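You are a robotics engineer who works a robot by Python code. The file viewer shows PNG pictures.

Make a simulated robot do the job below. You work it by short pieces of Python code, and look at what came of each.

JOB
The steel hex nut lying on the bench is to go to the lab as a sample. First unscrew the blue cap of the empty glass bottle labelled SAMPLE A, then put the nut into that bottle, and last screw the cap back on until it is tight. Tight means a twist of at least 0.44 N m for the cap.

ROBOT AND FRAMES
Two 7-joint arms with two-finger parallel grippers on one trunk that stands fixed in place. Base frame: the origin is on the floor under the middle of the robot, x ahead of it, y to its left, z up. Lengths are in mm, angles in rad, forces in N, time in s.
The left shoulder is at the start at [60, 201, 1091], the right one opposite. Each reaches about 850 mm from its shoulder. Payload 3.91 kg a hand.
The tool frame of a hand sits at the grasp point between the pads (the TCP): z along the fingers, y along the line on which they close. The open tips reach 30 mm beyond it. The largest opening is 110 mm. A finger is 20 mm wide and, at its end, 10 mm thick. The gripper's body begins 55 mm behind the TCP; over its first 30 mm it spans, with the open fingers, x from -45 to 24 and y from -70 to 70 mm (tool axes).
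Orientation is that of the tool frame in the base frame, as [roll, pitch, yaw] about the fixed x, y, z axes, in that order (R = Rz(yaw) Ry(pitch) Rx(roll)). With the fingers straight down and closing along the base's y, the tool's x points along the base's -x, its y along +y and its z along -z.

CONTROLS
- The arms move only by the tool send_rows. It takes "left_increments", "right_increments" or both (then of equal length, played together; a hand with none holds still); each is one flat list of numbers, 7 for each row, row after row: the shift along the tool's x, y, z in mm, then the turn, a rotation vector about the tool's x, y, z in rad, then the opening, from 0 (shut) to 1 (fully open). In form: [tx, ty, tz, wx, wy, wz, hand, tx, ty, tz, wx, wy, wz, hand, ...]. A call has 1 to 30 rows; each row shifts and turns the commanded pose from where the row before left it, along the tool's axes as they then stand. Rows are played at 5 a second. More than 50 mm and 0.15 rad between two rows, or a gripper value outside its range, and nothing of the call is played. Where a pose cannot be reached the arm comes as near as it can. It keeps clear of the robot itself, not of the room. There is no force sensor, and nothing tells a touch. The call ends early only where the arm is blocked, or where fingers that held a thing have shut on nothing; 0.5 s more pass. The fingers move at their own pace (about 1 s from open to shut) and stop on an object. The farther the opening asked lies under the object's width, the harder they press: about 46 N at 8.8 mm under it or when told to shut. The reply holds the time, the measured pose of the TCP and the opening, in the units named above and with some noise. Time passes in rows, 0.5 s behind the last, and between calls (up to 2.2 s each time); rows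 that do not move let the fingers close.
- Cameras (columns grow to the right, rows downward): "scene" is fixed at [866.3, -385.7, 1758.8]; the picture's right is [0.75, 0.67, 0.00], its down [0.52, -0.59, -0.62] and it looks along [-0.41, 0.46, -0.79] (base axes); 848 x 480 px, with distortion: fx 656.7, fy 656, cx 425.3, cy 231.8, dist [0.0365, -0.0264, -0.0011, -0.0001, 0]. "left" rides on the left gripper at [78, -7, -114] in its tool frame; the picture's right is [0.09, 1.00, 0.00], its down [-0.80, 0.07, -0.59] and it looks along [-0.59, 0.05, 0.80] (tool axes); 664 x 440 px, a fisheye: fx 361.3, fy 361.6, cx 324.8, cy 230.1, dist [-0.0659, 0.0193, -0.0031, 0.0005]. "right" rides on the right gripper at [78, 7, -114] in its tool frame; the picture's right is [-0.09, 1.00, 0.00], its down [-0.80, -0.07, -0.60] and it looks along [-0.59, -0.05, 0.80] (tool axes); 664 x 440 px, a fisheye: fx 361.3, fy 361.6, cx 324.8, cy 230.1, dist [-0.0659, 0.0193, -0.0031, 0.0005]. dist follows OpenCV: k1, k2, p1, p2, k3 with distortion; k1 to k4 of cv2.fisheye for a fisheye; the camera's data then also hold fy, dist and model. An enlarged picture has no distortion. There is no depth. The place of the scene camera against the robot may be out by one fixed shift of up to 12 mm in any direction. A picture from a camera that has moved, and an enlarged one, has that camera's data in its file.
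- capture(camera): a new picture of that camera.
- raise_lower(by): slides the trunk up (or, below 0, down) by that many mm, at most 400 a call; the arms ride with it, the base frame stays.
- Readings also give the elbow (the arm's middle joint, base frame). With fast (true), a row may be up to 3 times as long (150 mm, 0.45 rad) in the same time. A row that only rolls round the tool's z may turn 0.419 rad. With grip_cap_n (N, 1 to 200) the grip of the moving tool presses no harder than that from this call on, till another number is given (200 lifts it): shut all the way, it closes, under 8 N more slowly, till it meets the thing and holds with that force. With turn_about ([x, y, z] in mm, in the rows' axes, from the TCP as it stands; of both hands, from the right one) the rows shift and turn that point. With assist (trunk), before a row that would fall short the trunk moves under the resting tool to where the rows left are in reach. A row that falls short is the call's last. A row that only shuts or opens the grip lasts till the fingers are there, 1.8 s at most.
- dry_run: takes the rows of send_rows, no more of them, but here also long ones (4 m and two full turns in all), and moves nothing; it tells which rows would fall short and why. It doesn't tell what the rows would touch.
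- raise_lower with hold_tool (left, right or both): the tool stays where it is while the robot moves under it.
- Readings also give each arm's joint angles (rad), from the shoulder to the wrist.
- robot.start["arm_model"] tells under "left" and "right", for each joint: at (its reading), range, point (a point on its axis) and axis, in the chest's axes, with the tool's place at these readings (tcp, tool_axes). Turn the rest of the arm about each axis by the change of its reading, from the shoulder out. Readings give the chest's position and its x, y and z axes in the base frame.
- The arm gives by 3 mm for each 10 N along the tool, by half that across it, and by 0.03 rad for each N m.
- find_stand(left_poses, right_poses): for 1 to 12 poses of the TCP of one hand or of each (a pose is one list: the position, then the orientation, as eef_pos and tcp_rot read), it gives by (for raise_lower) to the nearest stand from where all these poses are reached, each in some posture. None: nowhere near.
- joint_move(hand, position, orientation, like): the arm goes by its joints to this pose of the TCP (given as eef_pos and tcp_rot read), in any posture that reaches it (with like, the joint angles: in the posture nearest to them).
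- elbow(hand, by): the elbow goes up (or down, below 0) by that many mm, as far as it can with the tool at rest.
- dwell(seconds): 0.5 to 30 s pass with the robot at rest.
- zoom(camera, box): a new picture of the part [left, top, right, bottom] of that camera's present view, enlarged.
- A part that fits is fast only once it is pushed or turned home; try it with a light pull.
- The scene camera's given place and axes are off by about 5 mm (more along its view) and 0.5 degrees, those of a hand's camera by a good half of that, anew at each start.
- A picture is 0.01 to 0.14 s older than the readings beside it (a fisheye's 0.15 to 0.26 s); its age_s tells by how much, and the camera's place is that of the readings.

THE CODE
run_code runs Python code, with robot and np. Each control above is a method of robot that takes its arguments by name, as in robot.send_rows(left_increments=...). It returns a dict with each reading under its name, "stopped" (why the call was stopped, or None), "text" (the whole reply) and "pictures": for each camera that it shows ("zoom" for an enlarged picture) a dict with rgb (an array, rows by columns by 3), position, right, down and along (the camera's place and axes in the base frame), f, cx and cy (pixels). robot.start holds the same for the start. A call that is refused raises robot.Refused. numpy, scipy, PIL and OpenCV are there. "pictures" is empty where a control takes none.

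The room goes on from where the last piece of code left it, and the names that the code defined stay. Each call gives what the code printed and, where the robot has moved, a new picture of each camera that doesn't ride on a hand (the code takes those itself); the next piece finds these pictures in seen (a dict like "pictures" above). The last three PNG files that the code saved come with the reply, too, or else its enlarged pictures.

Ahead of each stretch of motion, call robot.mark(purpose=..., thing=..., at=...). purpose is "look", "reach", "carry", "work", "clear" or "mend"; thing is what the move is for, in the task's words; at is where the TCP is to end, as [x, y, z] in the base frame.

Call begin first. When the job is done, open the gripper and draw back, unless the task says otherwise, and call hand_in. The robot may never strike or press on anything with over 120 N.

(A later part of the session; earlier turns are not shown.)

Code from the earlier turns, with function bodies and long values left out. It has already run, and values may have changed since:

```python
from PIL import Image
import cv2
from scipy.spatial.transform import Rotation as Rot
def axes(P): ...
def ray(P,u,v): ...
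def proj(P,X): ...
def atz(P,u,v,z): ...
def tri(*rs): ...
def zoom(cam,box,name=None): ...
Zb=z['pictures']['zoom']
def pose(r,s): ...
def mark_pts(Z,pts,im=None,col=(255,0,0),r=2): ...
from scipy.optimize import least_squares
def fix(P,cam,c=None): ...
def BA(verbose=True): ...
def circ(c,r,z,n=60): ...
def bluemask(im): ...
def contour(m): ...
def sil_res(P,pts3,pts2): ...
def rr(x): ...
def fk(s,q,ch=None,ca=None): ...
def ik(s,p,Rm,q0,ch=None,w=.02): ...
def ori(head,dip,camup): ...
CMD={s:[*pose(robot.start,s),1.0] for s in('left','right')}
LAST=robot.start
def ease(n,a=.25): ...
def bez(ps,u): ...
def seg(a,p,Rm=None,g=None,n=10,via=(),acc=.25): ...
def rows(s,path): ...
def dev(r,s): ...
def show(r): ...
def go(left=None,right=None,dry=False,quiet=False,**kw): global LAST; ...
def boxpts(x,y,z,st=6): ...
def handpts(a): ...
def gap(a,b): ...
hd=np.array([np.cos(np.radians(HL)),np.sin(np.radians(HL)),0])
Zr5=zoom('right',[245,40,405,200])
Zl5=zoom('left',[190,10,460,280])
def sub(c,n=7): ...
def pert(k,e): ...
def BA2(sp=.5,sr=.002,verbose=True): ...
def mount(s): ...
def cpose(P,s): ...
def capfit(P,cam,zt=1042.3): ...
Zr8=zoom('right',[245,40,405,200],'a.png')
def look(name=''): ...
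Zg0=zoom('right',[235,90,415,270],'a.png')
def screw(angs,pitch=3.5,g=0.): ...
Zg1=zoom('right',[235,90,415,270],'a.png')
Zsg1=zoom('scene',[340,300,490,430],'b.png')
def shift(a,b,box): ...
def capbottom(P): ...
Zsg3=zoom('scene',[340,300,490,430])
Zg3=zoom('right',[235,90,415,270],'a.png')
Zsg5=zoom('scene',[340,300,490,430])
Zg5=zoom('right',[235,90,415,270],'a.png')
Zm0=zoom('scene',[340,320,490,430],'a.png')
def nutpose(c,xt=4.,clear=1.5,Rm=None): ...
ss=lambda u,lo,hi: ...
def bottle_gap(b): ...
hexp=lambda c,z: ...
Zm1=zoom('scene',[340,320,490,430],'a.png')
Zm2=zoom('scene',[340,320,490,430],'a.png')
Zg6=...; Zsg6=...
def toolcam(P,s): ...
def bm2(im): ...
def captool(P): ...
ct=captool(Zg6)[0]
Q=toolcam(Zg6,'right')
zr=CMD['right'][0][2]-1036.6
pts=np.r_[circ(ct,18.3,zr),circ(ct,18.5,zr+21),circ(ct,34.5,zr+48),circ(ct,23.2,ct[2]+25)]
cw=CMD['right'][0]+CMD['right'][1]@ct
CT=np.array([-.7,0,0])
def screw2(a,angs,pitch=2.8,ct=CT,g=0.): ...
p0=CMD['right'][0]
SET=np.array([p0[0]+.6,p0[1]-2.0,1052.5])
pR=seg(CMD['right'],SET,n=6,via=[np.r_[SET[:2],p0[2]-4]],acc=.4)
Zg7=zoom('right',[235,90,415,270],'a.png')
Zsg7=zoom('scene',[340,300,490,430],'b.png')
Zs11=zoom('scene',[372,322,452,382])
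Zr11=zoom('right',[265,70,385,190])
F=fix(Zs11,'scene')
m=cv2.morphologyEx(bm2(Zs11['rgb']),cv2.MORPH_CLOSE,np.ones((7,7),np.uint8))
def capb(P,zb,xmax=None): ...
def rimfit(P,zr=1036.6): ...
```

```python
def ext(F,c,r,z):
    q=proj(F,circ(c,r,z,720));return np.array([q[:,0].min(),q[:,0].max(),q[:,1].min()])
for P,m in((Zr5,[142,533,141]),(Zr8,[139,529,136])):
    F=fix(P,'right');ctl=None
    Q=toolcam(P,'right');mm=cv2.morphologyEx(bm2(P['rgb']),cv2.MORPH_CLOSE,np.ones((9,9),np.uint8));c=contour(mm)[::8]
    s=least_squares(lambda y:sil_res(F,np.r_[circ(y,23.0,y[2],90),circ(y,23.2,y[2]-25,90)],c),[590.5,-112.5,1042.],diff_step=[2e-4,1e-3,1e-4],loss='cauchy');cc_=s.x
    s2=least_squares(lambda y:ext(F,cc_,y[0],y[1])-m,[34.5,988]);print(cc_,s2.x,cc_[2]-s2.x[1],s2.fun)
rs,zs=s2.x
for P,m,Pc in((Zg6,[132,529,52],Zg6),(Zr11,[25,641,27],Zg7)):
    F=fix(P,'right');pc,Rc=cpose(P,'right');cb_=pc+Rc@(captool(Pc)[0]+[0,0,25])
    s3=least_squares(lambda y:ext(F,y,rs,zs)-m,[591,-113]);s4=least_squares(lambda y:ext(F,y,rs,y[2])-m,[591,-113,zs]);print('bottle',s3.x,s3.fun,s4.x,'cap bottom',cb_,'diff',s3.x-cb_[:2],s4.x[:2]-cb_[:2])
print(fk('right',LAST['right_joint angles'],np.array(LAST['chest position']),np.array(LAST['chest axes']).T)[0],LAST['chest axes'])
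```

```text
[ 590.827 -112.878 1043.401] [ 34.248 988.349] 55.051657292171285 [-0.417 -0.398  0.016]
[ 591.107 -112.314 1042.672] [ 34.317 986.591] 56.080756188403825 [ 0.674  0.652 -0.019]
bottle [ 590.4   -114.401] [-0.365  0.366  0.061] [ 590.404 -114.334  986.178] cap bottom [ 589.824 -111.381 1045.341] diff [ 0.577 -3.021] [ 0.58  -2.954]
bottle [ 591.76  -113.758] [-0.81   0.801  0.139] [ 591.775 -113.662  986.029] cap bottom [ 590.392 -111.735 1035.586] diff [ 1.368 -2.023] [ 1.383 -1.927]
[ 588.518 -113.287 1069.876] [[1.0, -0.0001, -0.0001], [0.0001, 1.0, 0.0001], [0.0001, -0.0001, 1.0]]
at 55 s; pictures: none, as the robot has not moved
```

```python
UP=np.array([SET[0]+.3,SET[1]-1.1,1072.])
robot.mark(purpose='mend',thing='blue cap (centre it on the neck)',at=[float(UP[0]),float(UP[1]),1054.])
r=go(right=seg(CMD['right'],UP,n=4,acc=.5))
def shoulder(P,c0,half=14):
    F=fix(P,'right');g=cv2.GaussianBlur(P['rgb'].astype(np.float32).mean(2),(0,0),1);return ext(F,c0,rs,zs)
Zs12=zoom('scene',[372,322,452,382]);Zr12=zoom('right',[265,70,385,190]);Zg12=zoom('right',[235,90,415,270]);Zsg12=zoom('scene',[340,300,490,430])
pc,Rc=cpose(Zr12,'right');cb_=pc+Rc@(captool(Zg12)[0]+[0,0,25]);print('cap bottom',cb_,'shoulder if centred',shoulder(Zr12,cb_))
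print('scene cap',capb(Zs12,cb_[2]+.5),'rim',rimfit(Zm2),'bottle shift',shift(Zsg6,Zsg12,[310,275,530,400]))
Image.fromarray(mark_pts(fix(Zr12,'right'),circ(cb_,rs,zs,90),r=1)).save('b.png');Image.fromarray(Zs12['rgb']).save('a.png')
```

```text
t 55.8 stopped None chest [3.8, -0.2, 1089.5]
  left [577.8, -106.5, 966.4] dp [ 0.5  0.1 -1.5] dw [ 0.004 -0.002  0.006] open 67.5 q [-0.33, 1.075, 0.248, 1.773, -2.833, 0.867, 2.449]
  right [591.2, -115.1, 1072.1] dp [-0.4  0.2  0.1] dw [-0.002 -0.002 -0.003] open 45.3 q [-0.206, 0.824, 0.133, 1.021, -0.438, 1.424, -1.216]
cap bottom [ 591.204 -115.224 1040.007] shoulder if centred [ 34.668 638.916  34.736]
scene cap (array([ 590.849, -114.716,   23.078]), array([ 590.841, -114.692])) rim [ 590.944 -113.208   16.85 ] bottle shift ((-0.21609730685631234, -1.4953713688698755), 0.925632283053928)
at 56 s; pictures: scene, b.png, a.png
```

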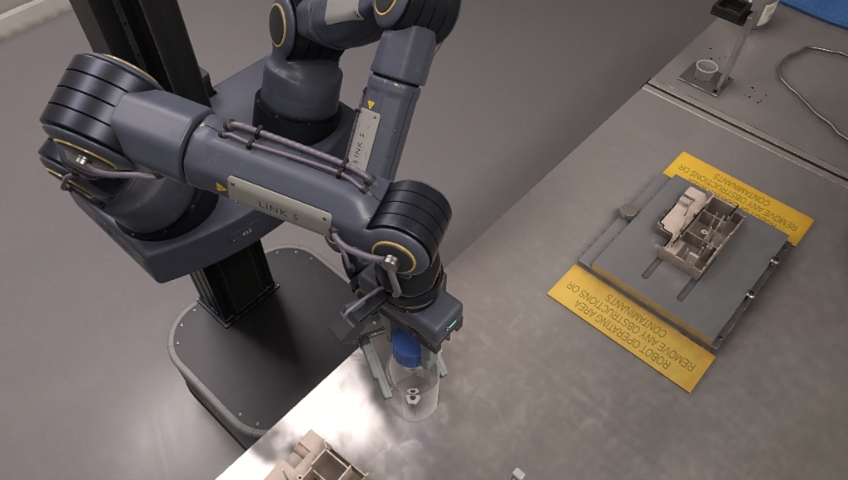

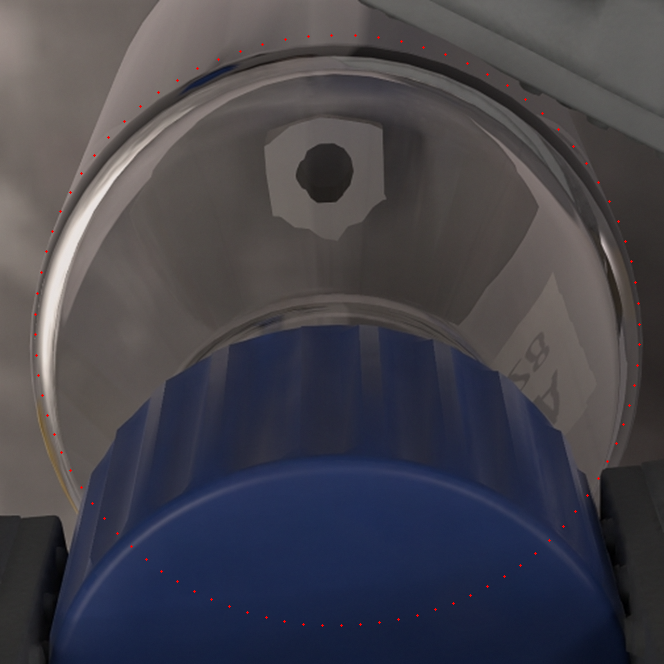

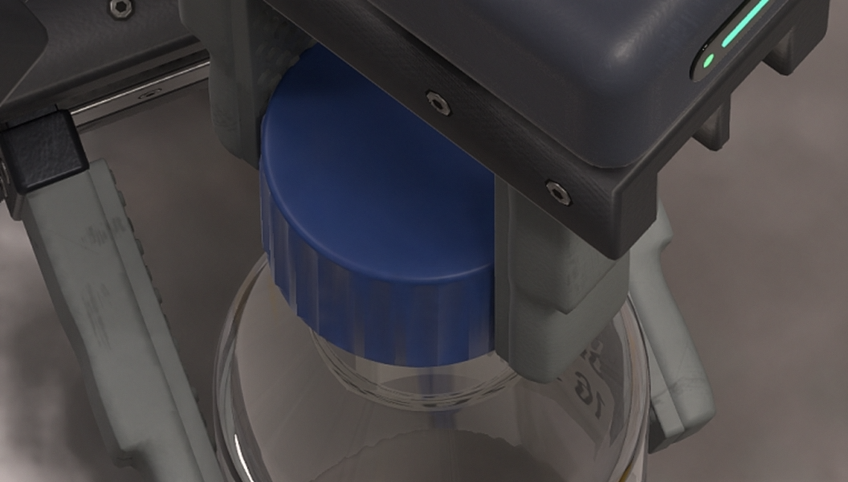

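```python
LAST=robot.dwell(seconds=.5);show(LAST)
Zs12=zoom('scene',[372,322,452,382]);Zr12=zoom('right',[265,70,385,190]);Zg12=zoom('right',[235,90,415,270]);Zsg12=zoom('scene',[340,300,490,430])
pc,Rc=cpose(Zr12,'right');cb_=pc+Rc@(captool(Zg12)[0]+[0,0,25]);print('cap bottom',cb_,'shoulder if centred',shoulder(Zr12,cb_))
print('scene cap',capb(Zs12,1039),'rim',rimfit(Zm2),'bottle shift',shift(Zsg6,Zsg12,[310,275,530,400]))
im=mark_pts(fix(Zr12,'right'),circ(cb_,rs,zs,90),r=1);Image.fromarray(im).save('b.png')
g=Zr12['rgb'].astype(float).mean(2)
print('left',g[330:350,22:42].mean(0).round());print('right',g[320:340,632:652].mean(0).round());print('top',g[32:56,325:340].mean(1).round())
```

```text
t 56.3 stopped None chest [3.8, -0.2, 1089.7]
  left [577.8, -106.5, 966.4] dp [ 0.5  0.1 -1.5] dw [ 0.005 -0.     0.008] open 67.5 q [-0.33, 1.075, 0.246, 1.773, -2.833, 0.866, 2.447]
  right [591.2, -114.9, 1072.2] dp [-0.4  0.4  0.2] dw [-0.002 -0.002 -0.003] open 45.3 q [-0.206, 0.824, 0.133, 1.021, -0.438, 1.422, -1.216]
cap bottom [ 591.314 -115.129 1040.139] shoulder if centred [ 35.262 639.292  34.274]
scene cap (array([ 590.207, -113.963,   23.096]), array([ 590.205, -113.959])) rim [ 590.944 -113.208   16.85 ] bottle shift ((-0.337421020943637, -1.499394298187326), 0.9220910726589626)
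left [106. 106. 106. 106. 106. 106. 106. 106. 106. 106. 106. 114. 134. 130.
 108.  98. 103. 110. 118. 131.]
right [77. 68. 61. 62. 68. 64. 52. 48. 47. 47. 47. 48. 48. 48. 48. 48. 48. 48.
 49. 48.]
top [113. 113. 112. 112. 112. 112. 111. 111. 111. 111. 110. 110. 111. 110.
 103.  98.  87.  73.  70.  70.  68.  67.  65.  64.]
at 56 s; pictures: scene, b.png
```

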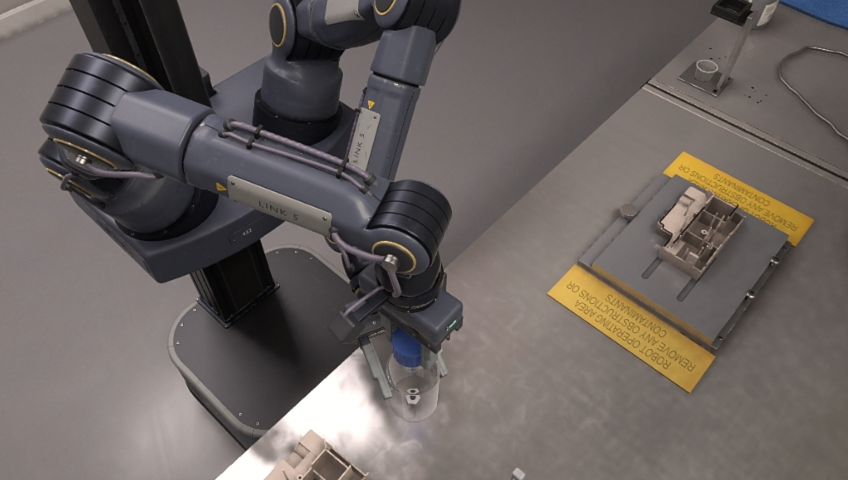

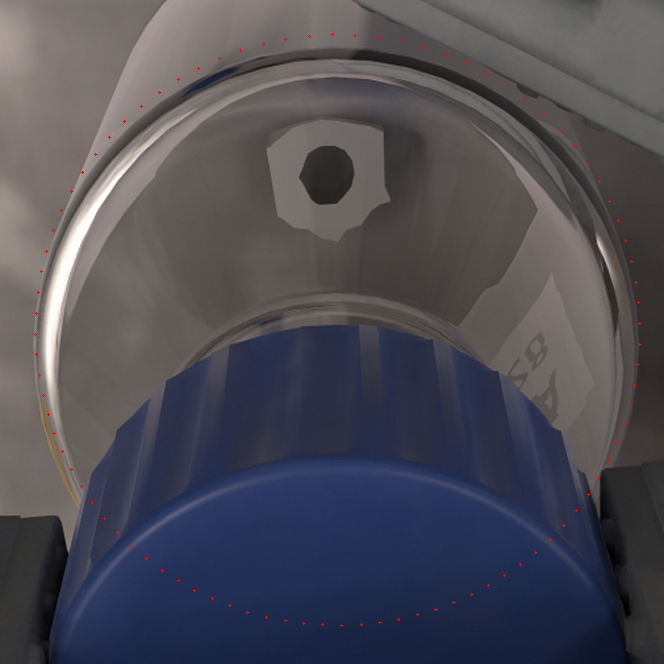

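```python
a=CMD['right'];XY=a[0][:2]+[.2,1.5]
pR=[[np.r_[XY,zz],a[1],0.] for zz in(1071.3,1069.5,1067,1064)]
r=go(right=pR)
dz=dev(r,'right')[0][2];cz=cpose(robot.capture(camera='right')['pictures']['right'],'right')[0]
Zsg13=zoom('scene',[340,300,490,430],'a.png');print(dz,cz,capbottom(Zsg13),'on rim was 248',capb(Zsg13,1031.5))
Zg13=zoom('right',[235,90,415,270],'b.png')
```

```text
t 57.5 stopped None chest [3.8, -0.3, 1089.7]
  left [577.8, -106.6, 966.4] dp [ 0.5  0.  -1.5] dw [0.004 0.001 0.003] open 67.5 q [-0.33, 1.075, 0.248, 1.773, -2.833, 0.866, 2.449]
  right [592.2, -114.5, 1064.2] dp [ 0.4 -0.7  0.2] dw [ 0.    -0.002 -0.003] open 45.3 q [-0.202, 0.833, 0.131, 1.033, -0.44, 1.403, -1.213]
0.20000000000004547 [ 591.355 -112.834 1063.478] 260.0 on rim was 248 (array([ 591.238, -113.257,   22.602]), array([ 591.024, -112.746]))
at 57 s; pictures: scene, a.png, b.png
```

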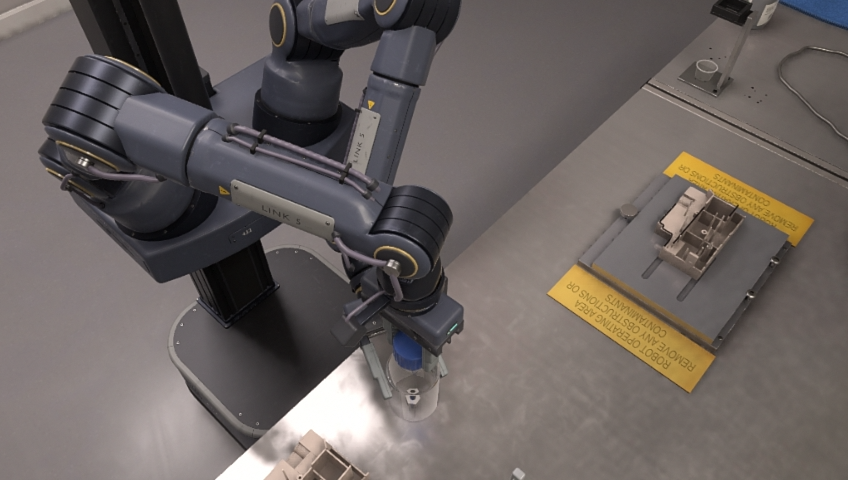

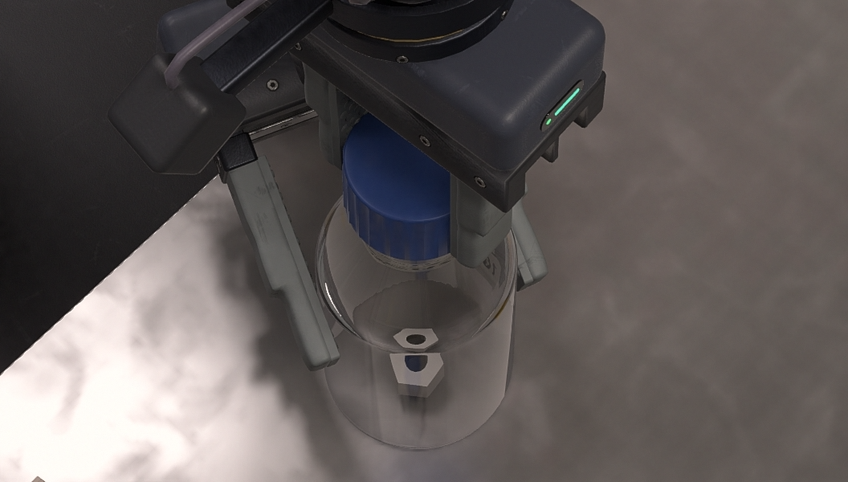

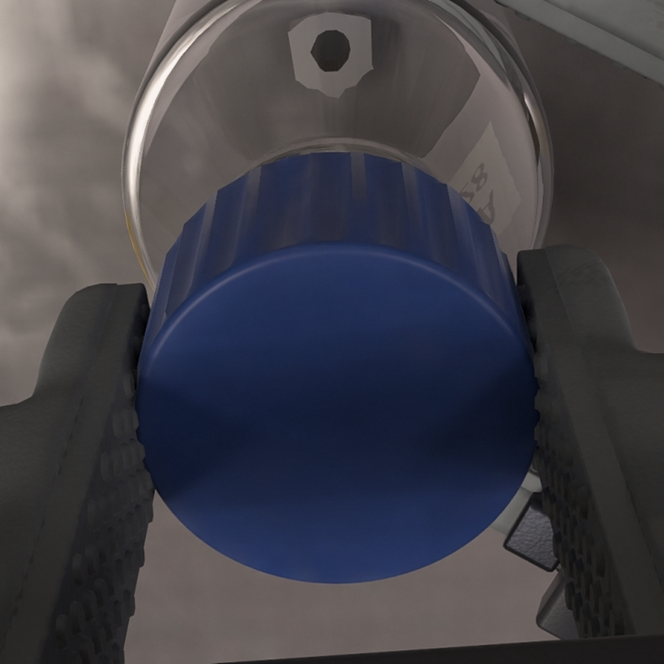

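```python
a=CMD['right']
robot.mark(purpose='work',thing='blue cap (screw on tight)',at=[float(XY[0]),float(XY[1]),1050.])
pR=[[np.r_[XY,zz],a[1],0.] for zz in(1060,1056,1053.5,1052.5)]
angs=[.06,.12]+[.148]*8;pR+=screw2(pR[-1],angs);ON=sum(angs)
r=go(right=pR);d=dev(r,'right')
Zsg14=zoom('scene',[340,300,490,430]);print(capbottom(Zsg14))
if abs(d[1][2])<.015 and d[0][2]<5.5 and not r['stopped']:
    angs=[.148]*20+[.1,.05];ON+=sum(angs)
    r=go(right=screw2(CMD['right'],angs))
print(ON,[l for l in LAST['text'].split('\n') if 'allow' in l])
Zsg15=zoom('scene',[340,300,490,430]);print(capbottom(Zsg15));Image.fromarray(np.vstack([Zsg14['rgb'],Zsg15['rgb']])).save('b.png')
Zg15=zoom('right',[235,90,415,270],'a.png');print(captool(Zg15))
L15,R15=look()
```

```text
t 60.7 stopped None chest [3.5, -0.1, 1089.7]
  left [578.2, -106.4, 966.4] dp [ 0.9  0.2 -1.5] dw [0.004 0.001 0.004] open 67.5 q [-0.328, 1.075, 0.248, 1.77, -2.833, 0.862, 2.447]
  right [591.8, -113.9, 1054.2] dp [ 0.7 -0.6  2.3] dw [-0.002 -0.008 -0.001] open 45.2 q [-0.332, 0.836, -0.14, 1.063, -0.248, 1.328, 0.056]
274.0
t 65.4 stopped None chest [3.4, 0.1, 1089.7]
  left [578.0, -106.4, 966.4] dp [ 0.7  0.2 -1.5] dw [ 0.004 -0.002  0.006] open 67.5 q [-0.328, 1.077, 0.248, 1.772, -2.834, 0.866, 2.447]
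  right [592.9, -113.4, 1050.9] dp [ 0.5 -0.5  0.4] dw [-0.001  0.001  0.003] open 45.2 q [-0.614, 0.96, -0.784, 1.049, 0.272, 1.342, 2.876]
4.474 ["right joints allow a turn about the tool's z of: [0.349, -6.283]"]
276.0
(array([-0.407, -0.19 ,  7.872]), np.float64(1.764651611365951))
cam poses [ 577.7 -105.1  967.6] [ 590.3 -113.7 1051. ] dw [ 0.004 -0.003  0.006] [-0.002  0.002  0.003]
at 65 s; pictures: scene, b.png, a.png, lr.png
```

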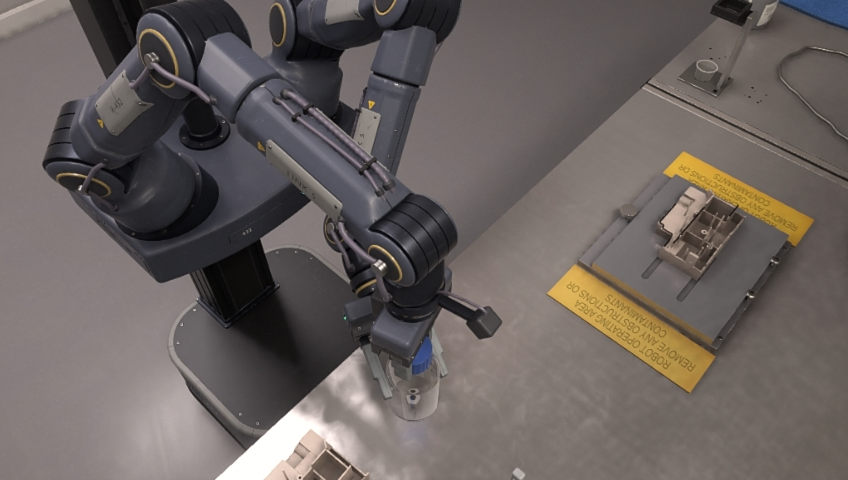

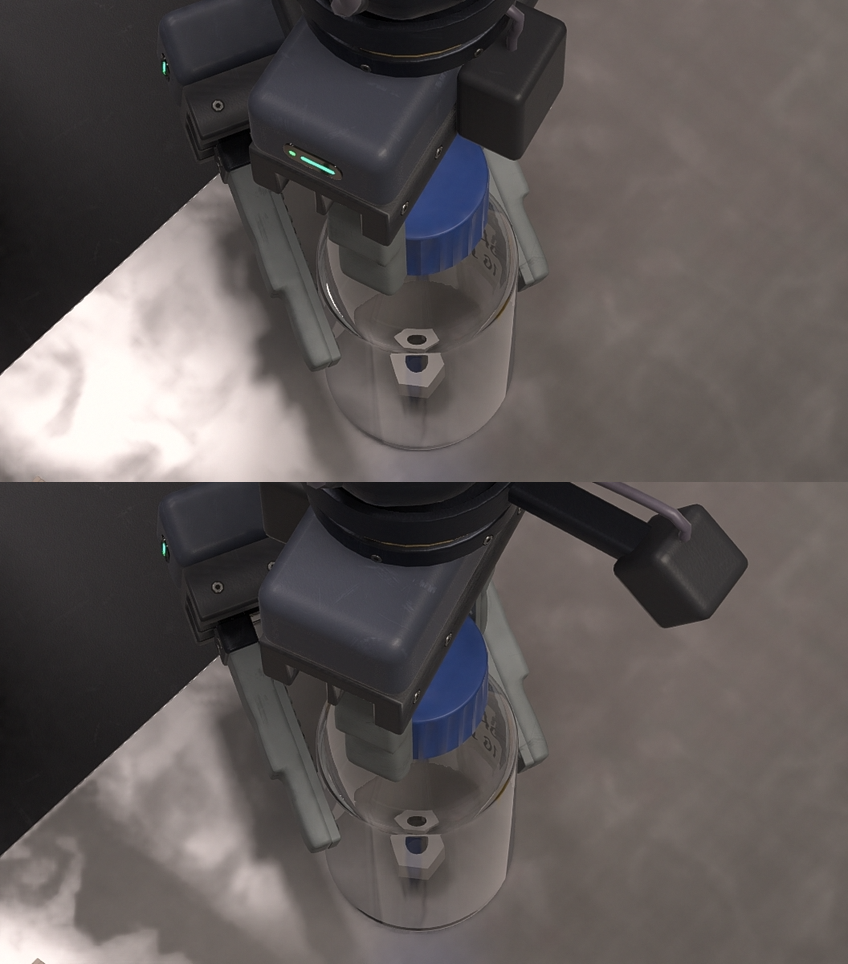

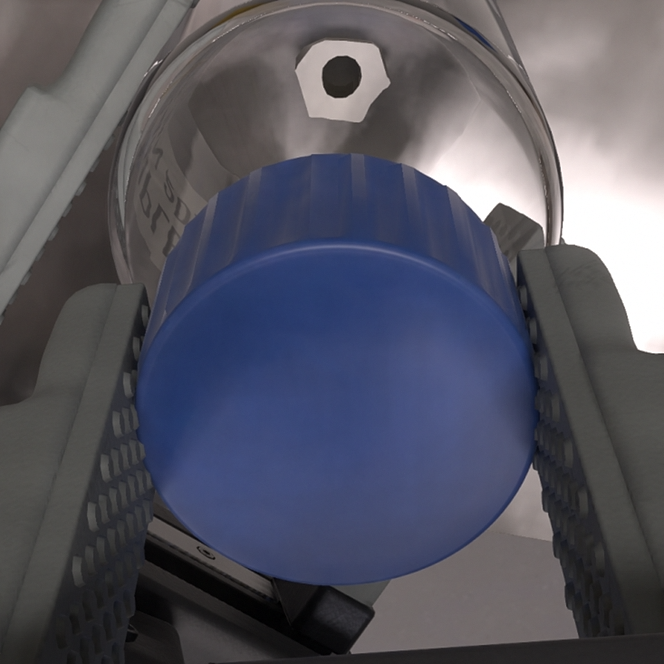

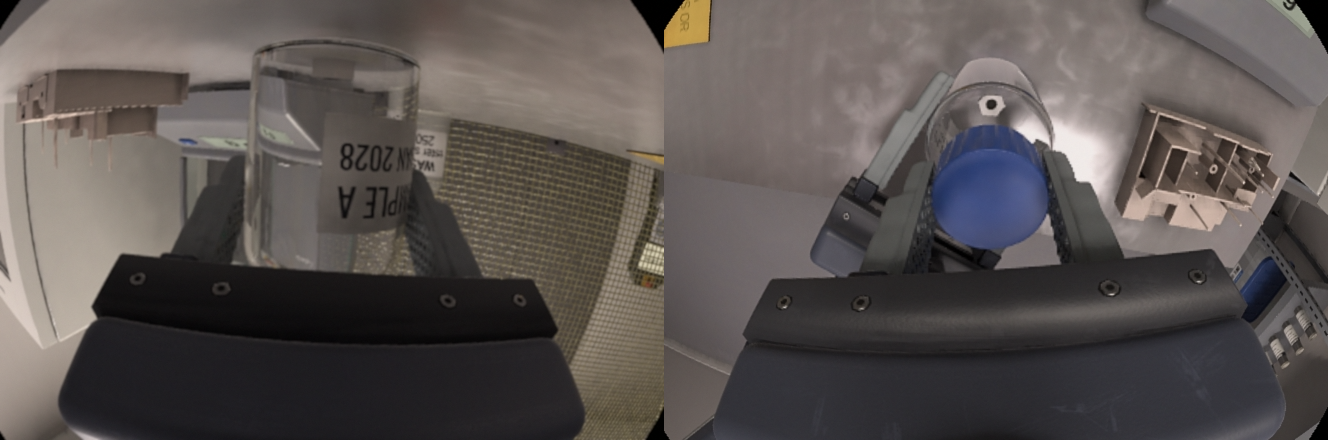

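```python
a=CMD['right'];p=a[0]+a[1]@CT
pR=[[a[0],a[1],.52]];t=0
for d in[.21]+[.4187]*9+[.1105]:
    t+=d;pR.append([a[0],a[1]@Rot.from_rotvec([0,0,-t]).as_matrix(),.52])
pR.append([p,a[1]@Rot.from_rotvec([0,0,-t-.1]).as_matrix(),.52]);pR.append([p,pR[-1][1],0.])
r=go(right=pR,grip_cap_n=32)
Zg16=zoom('right',[235,90,415,270]);ct=captool(Zg16)[0];print(ct);CT2=np.array([float(np.clip(ct[0],-1,1)),0,0])
Zlab16=zoom('left',[230,30,450,250])
def twist(r):return dev(r,'right')[1][2],dev(r,'left')[1][2]
angs=[.08]+[.148]*13;ON+=sum(angs);r=go(right=screw2(CMD['right'],angs,ct=CT2),quiet=True);print(round(ON,2),np.array(twist(r)),dev(r,'right')[0])
while twist(r)[0]<.008 and ON<8.6 and not r['stopped']:
    angs=[.13,.13];ON+=sum(angs);r=go(right=screw2(CMD['right'],angs,ct=CT2),quiet=True);print(round(ON,2),np.array(twist(r)),dev(r,'right')[0],r['right_opening'])
show(r);print([l for l in LAST['text'].split('\n') if 'allow' in l])
Zg17=zoom('right',[235,90,415,270]);Zlab17=zoom('left',[230,30,450,250])
Image.fromarray(np.hstack([Zg16['rgb'],Zg17['rgb']])).save('a.png');Image.fromarray(np.hstack([Zlab16['rgb'],Zlab17['rgb']])).save('b.png')
```

```text
t 69.9 stopped None chest [3.8, -0.2, 1089.7]
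  left [577.8, -107.0, 966.4] dp [ 0.5 -0.4 -1.5] dw [ 0.003 -0.001  0.007] open 67.5 q [-0.33, 1.077, 0.248, 1.772, -2.834, 0.867, 2.449]
  right [592.0, -114.7, 1049.4] dp [ 0.2 -1.6 -1.1] dw [-0.001 -0.004  0.   ] open 45.5 q [-0.216, 0.84, 0.087, 1.063, -0.414, 1.356, -0.937]
[ 1.144 -0.147  6.633]
6.48 [-0.004  0.008] [ 1.291  0.398 -2.313]
6.74 [-0.005  0.006] [ 1.179  0.177 -2.397] 45.5
7.0 [0.001 0.006] [ 1.606  1.402 -1.481] 45.5
7.26 [ 0.009 -0.006] [ 0.257 -0.036 -0.766] 45.5
t 75.3 stopped None chest [3.6, 0.0, 1089.7]
  left [577.9, -106.5, 966.4] dp [ 0.6  0.1 -1.5] dw [ 0.005 -0.    -0.006] open 67.5 q [-0.323, 1.073, 0.248, 1.773, -2.848, 0.855, 2.449]
  right [591.9, -115.1, 1048.5] dp [ 0.3 -0.  -0.8] dw [-0.001  0.     0.009] open 45.5 q [-0.487, 0.883, -0.478, 1.063, 0.016, 1.309, 1.602]
["right joints allow a turn about the tool's z of: [1.745, -5.061]"]
at 75 s; pictures: scene, a.png, b.png
```

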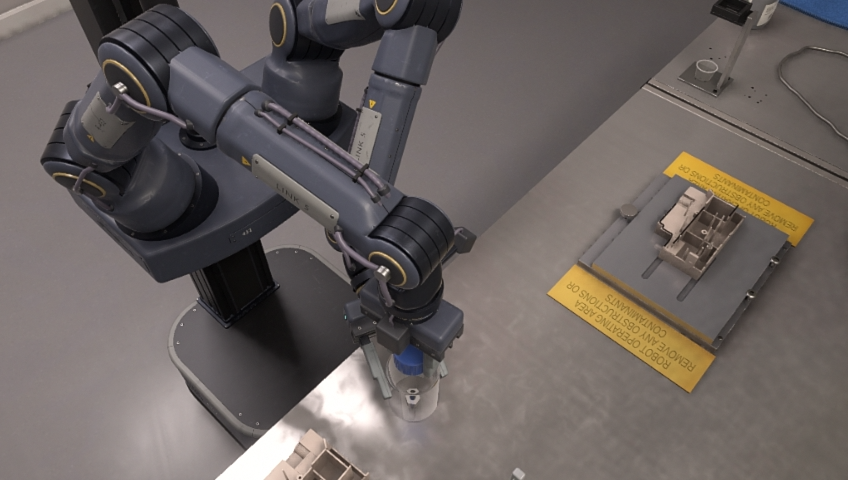

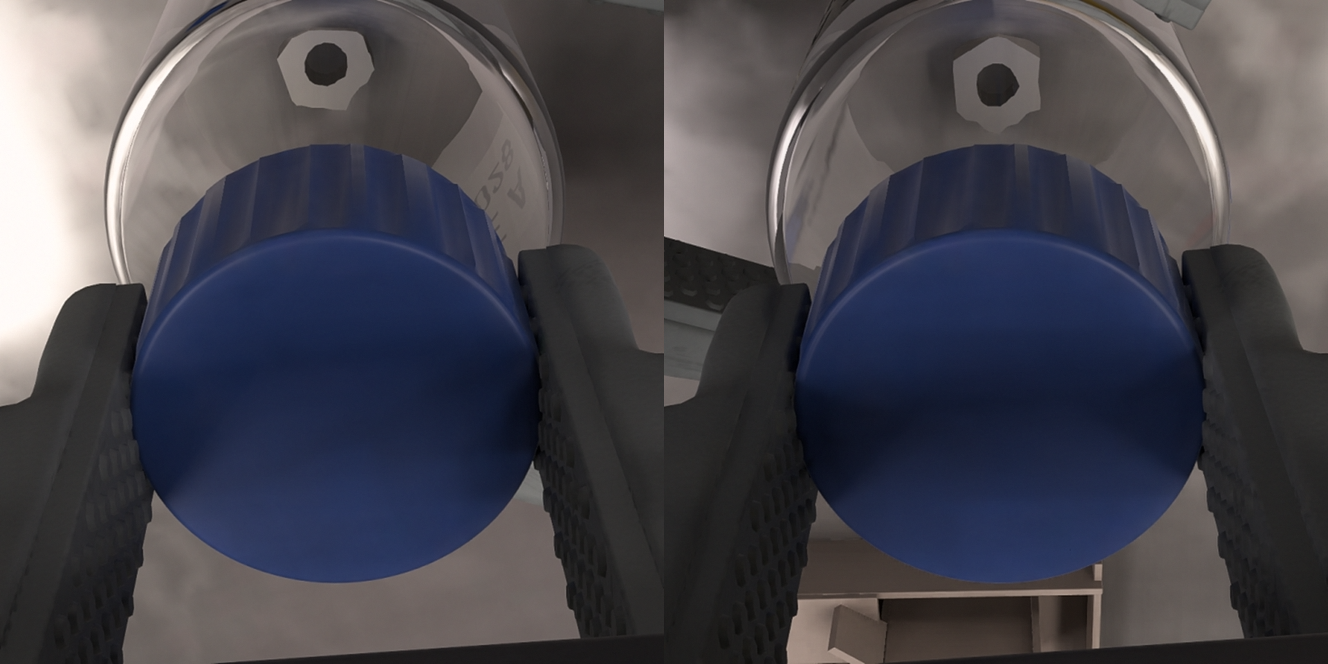

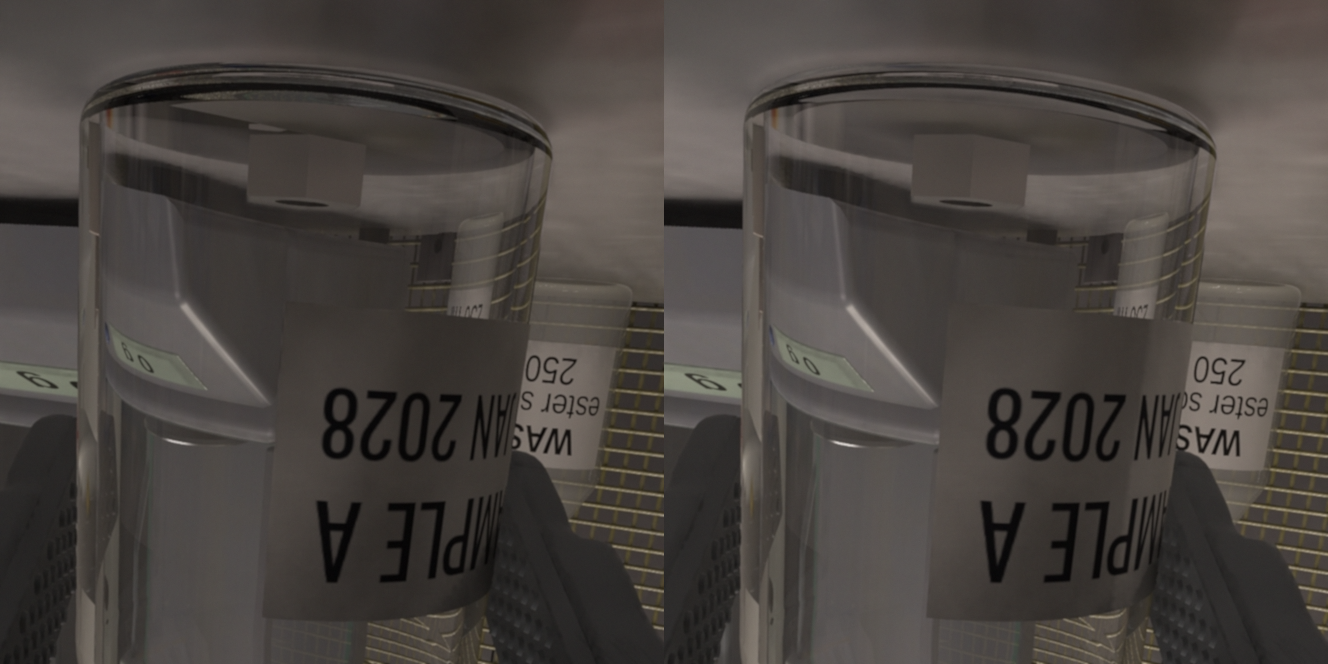

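```python
def torque(r):
    a,b=twist(r);return np.array([(a+.002)/.03,(.006-b)/.03])
for i in range(5):
    ON+=.09;r=go(right=screw2(CMD['right'],[.05,.04],ct=CT2),quiet=True);tq=torque(r);print(round(ON,2),tq,r['right_opening'],r['left_opening'])
    if tq.mean()>.70 or r['stopped']:break
show(r);L18,R18=look()
Zg18=zoom('right',[235,90,415,270]);Zlab18=zoom('left',[230,30,450,250])
Image.fromarray(np.hstack([Zg17['rgb'],Zg18['rgb']])).save('a.png');Image.fromarray(np.hstack([Zlab17['rgb'],Zlab18['rgb']])).save('b.png')
print('rib slip',shift(Zg17,Zg18,[240,135,440,235]),'label slip',shift(Zlab16,Zlab18,[290,370,490,600]))
```

```text
7.35 [0.629 0.452] 45.5 67.5
7.44 [0.929 0.653] 45.5 67.5
t 76.6 stopped None chest [3.7, -0.1, 1089.7]
  left [577.9, -106.7, 966.4] dp [ 0.6 -0.1 -1.5] dw [ 0.006  0.001 -0.014] open 67.5 q [-0.319, 1.073, 0.25, 1.773, -2.859, 0.848, 2.452]
  right [591.7, -115.3, 1048.4] dp [ 0.2 -0.2 -0.8] dw [-0.001  0.     0.026] open 45.5 q [-0.503, 0.89, -0.513, 1.063, 0.044, 1.311, 1.752]
cam poses [ 578.8 -106.6  967.9] [ 590.  -113.6 1048.1] dw [ 0.005  0.    -0.014] [-0.001 -0.     0.022]
rib slip ((-0.03932026101661279, -0.045542894367358144), 0.7650026741981506) label slip ((0.20184444681527225, 0.06899371221291517), 1.0518578027089436)
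at 77 s; pictures: scene, lr.png, a.png, b.png
```

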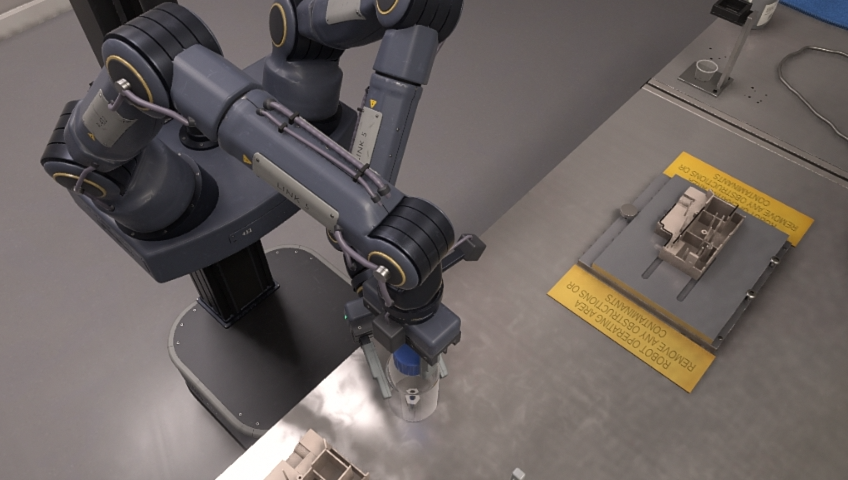

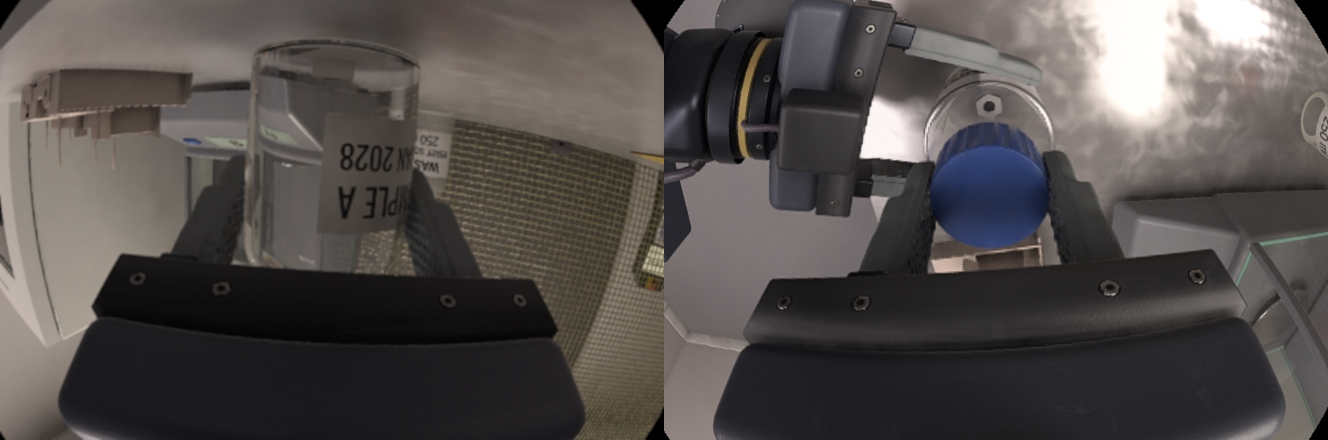

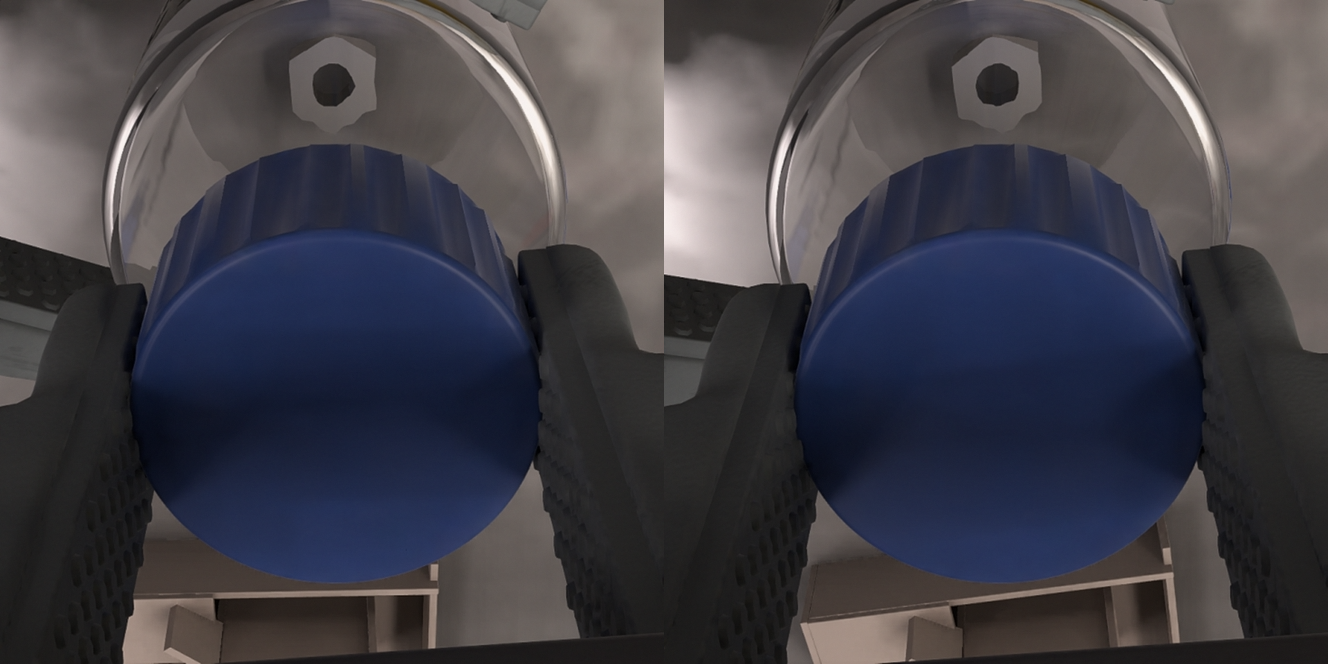

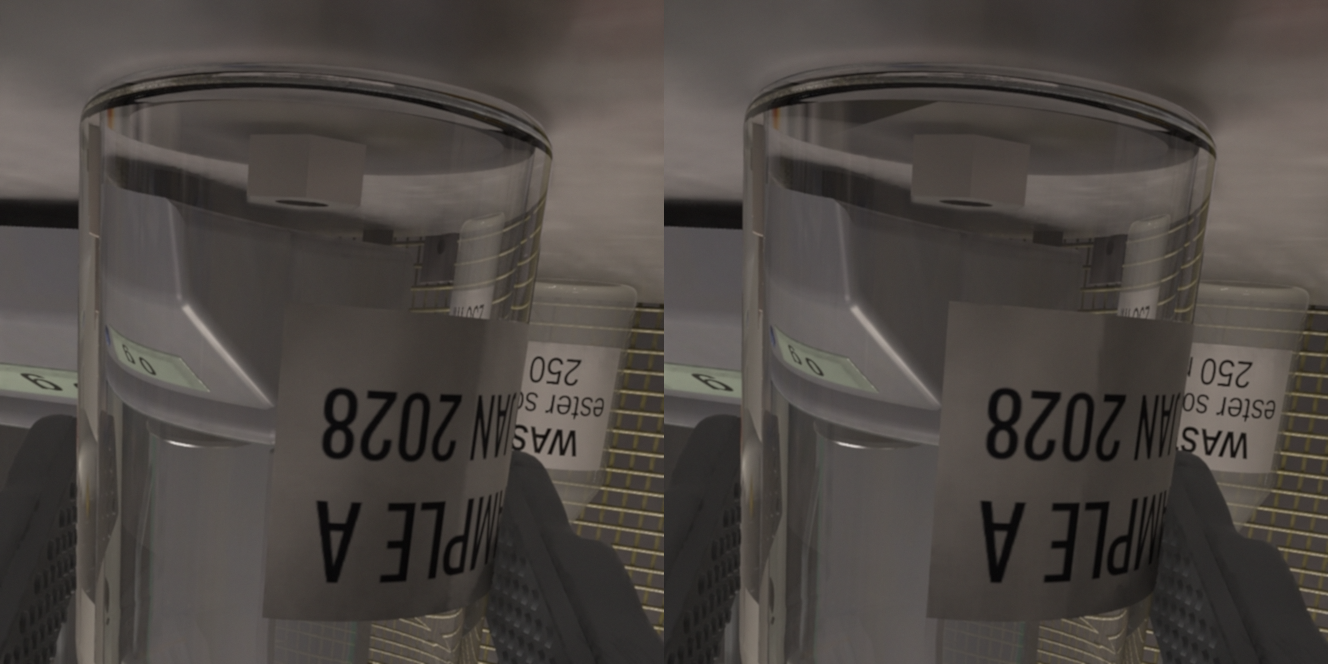

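```python
a=CMD['right'];b=CMD['left']
ER=np.array([510,-215,1190.]);EL=b[0]-hd*105+[0,35,70]
ro=[a[0],a[1],.62];lo=[b[0],b[1],.92]
pR=[ro,ro]+seg(ro,ER,g=1.,n=12,via=[a[0]+[0,0,120]],acc=.4)
pL=[list(b),lo]+seg(lo,EL,g=1.,n=12,via=[b[0]-hd*95+[0,0,5]],acc=.4)
print([(round(gap(u,v)),round(bottle_gap(u)),round(bottle_gap(v))) for u,v in zip(pL,pR)])
d=go(pL,pR,dry=True)
if 'every row' in d['text']:
    robot.mark(purpose='clear',thing='blue cap and bottle SAMPLE A',at=[float(v) for v in ER])
    r=go(right=pR[:1],grip_cap_n=200);print('unloaded',twist(r))
    r=go(left=pL[1:2],quiet=True);print(r['left_opening'],r['right_opening'])
    r=go(pL[2:],pR[2:])
    Zend=zoom('scene',[340,310,500,440]);Image.fromarray(np.vstack([Zb['rgb'],Zend['rgb']])).save('a.png')
    print('cap vs start',shift(Zb,Zend,[310,60,490,250]),capb(Zend,1016.6)[1],capb(Zb,1016.6)[1])
    look();Zle=zoom('left',[150,0,400,220],'b.png')
```

```text
[(8, 0, 13), (8, 16, 13), (12, 16, 13), (19, 16, 14), (35, 16, 20), (55, 20, 35), (78, 30, 55), (98, 40, 75), (117, 52, 92), (132, 65, 108), (140, 77, 122), (147, 82, 132), (153, 84, 139), (156, 85, 142)]
left_increments 14 max step 19.917498407763183 0.0
right_increments 14 max step 26.405292180971202 0.0
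every row is in reach
t 77.9 stopped None chest [3.7, -0.1, 1089.7]
  left [577.7, -106.8, 966.4] dp [ 0.4 -0.2 -1.5] dw [0.006 0.001 0.004] open 67.5 q [-0.33, 1.075, 0.248, 1.772, -2.831, 0.866, 2.445]
  right [592.3, -115.1, 1046.2] dp [ 0.8 -0.  -3. ] dw [ 0.     0.002 -0.005] open 68.3 q [-0.504, 0.892, -0.518, 1.061, 0.049, 1.312, 1.778]
unloaded (np.float64(-0.005131699712998616), np.float64(0.004474740316251991))
101.5 68.3
t 81.6 stopped None chest [1.1, 0.1, 1090.6]
  left [481.8, -27.9, 1036.1] dp [-0.4 -0.7 -1.8] dw [0.001 0.001 0.004] open 109.4 q [-0.283, 0.691, 0.29, 2.234, -2.806, 0.934, 2.508]
  right [509.3, -215.4, 1188.2] dp [-0.7 -0.4 -1.8] dw [ 0.004 -0.002 -0.002] open 107.7 q [-0.585, 0.499, -0.632, 1.18, -0.061, 1.55, 1.655]
cap vs start ((-0.5327341514966264, 1.225108350215038), 0.8332828223705292) [ 590.923 -112.545] [ 590.65 -112.12]
cam poses [ 482.3  -27.5 1037.8] [ 509.6 -213.9 1189. ] dw [0.001 0.001 0.003] [ 0.005 -0.001 -0.002]
at 82 s; pictures: scene, a.png, lr.png, b.png
```

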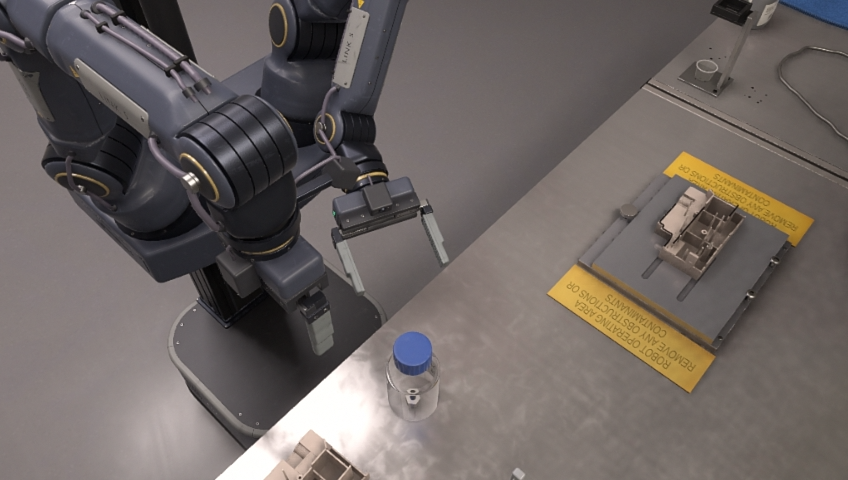

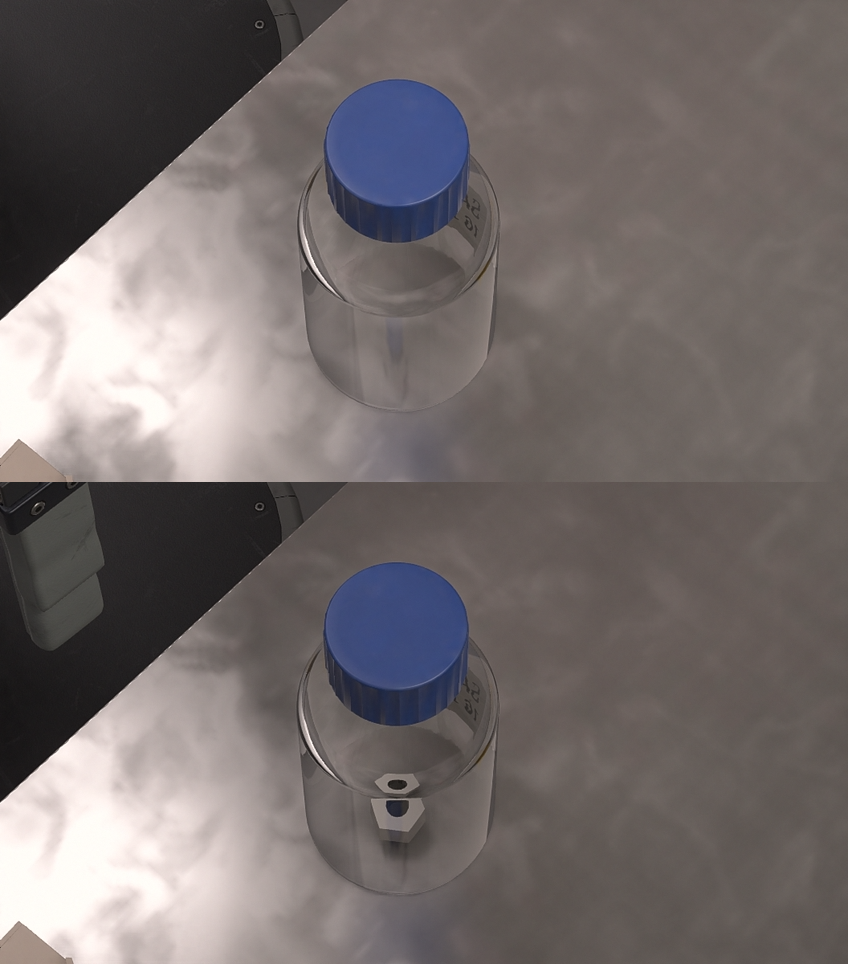

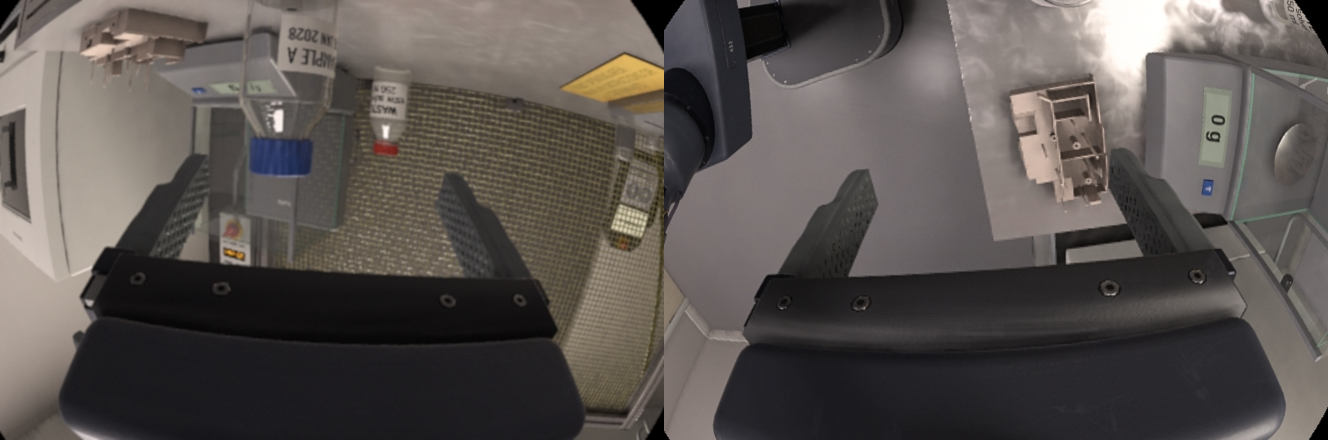

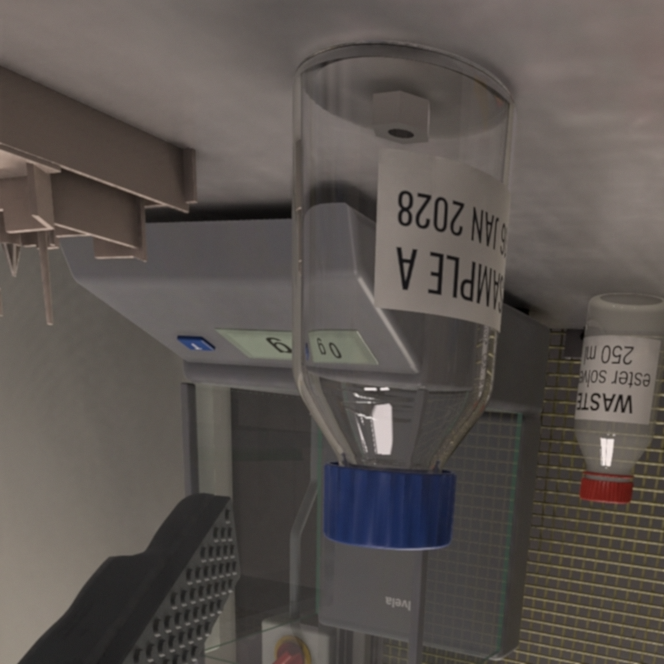

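Request:
hand_in()

```text
Handed in.
```

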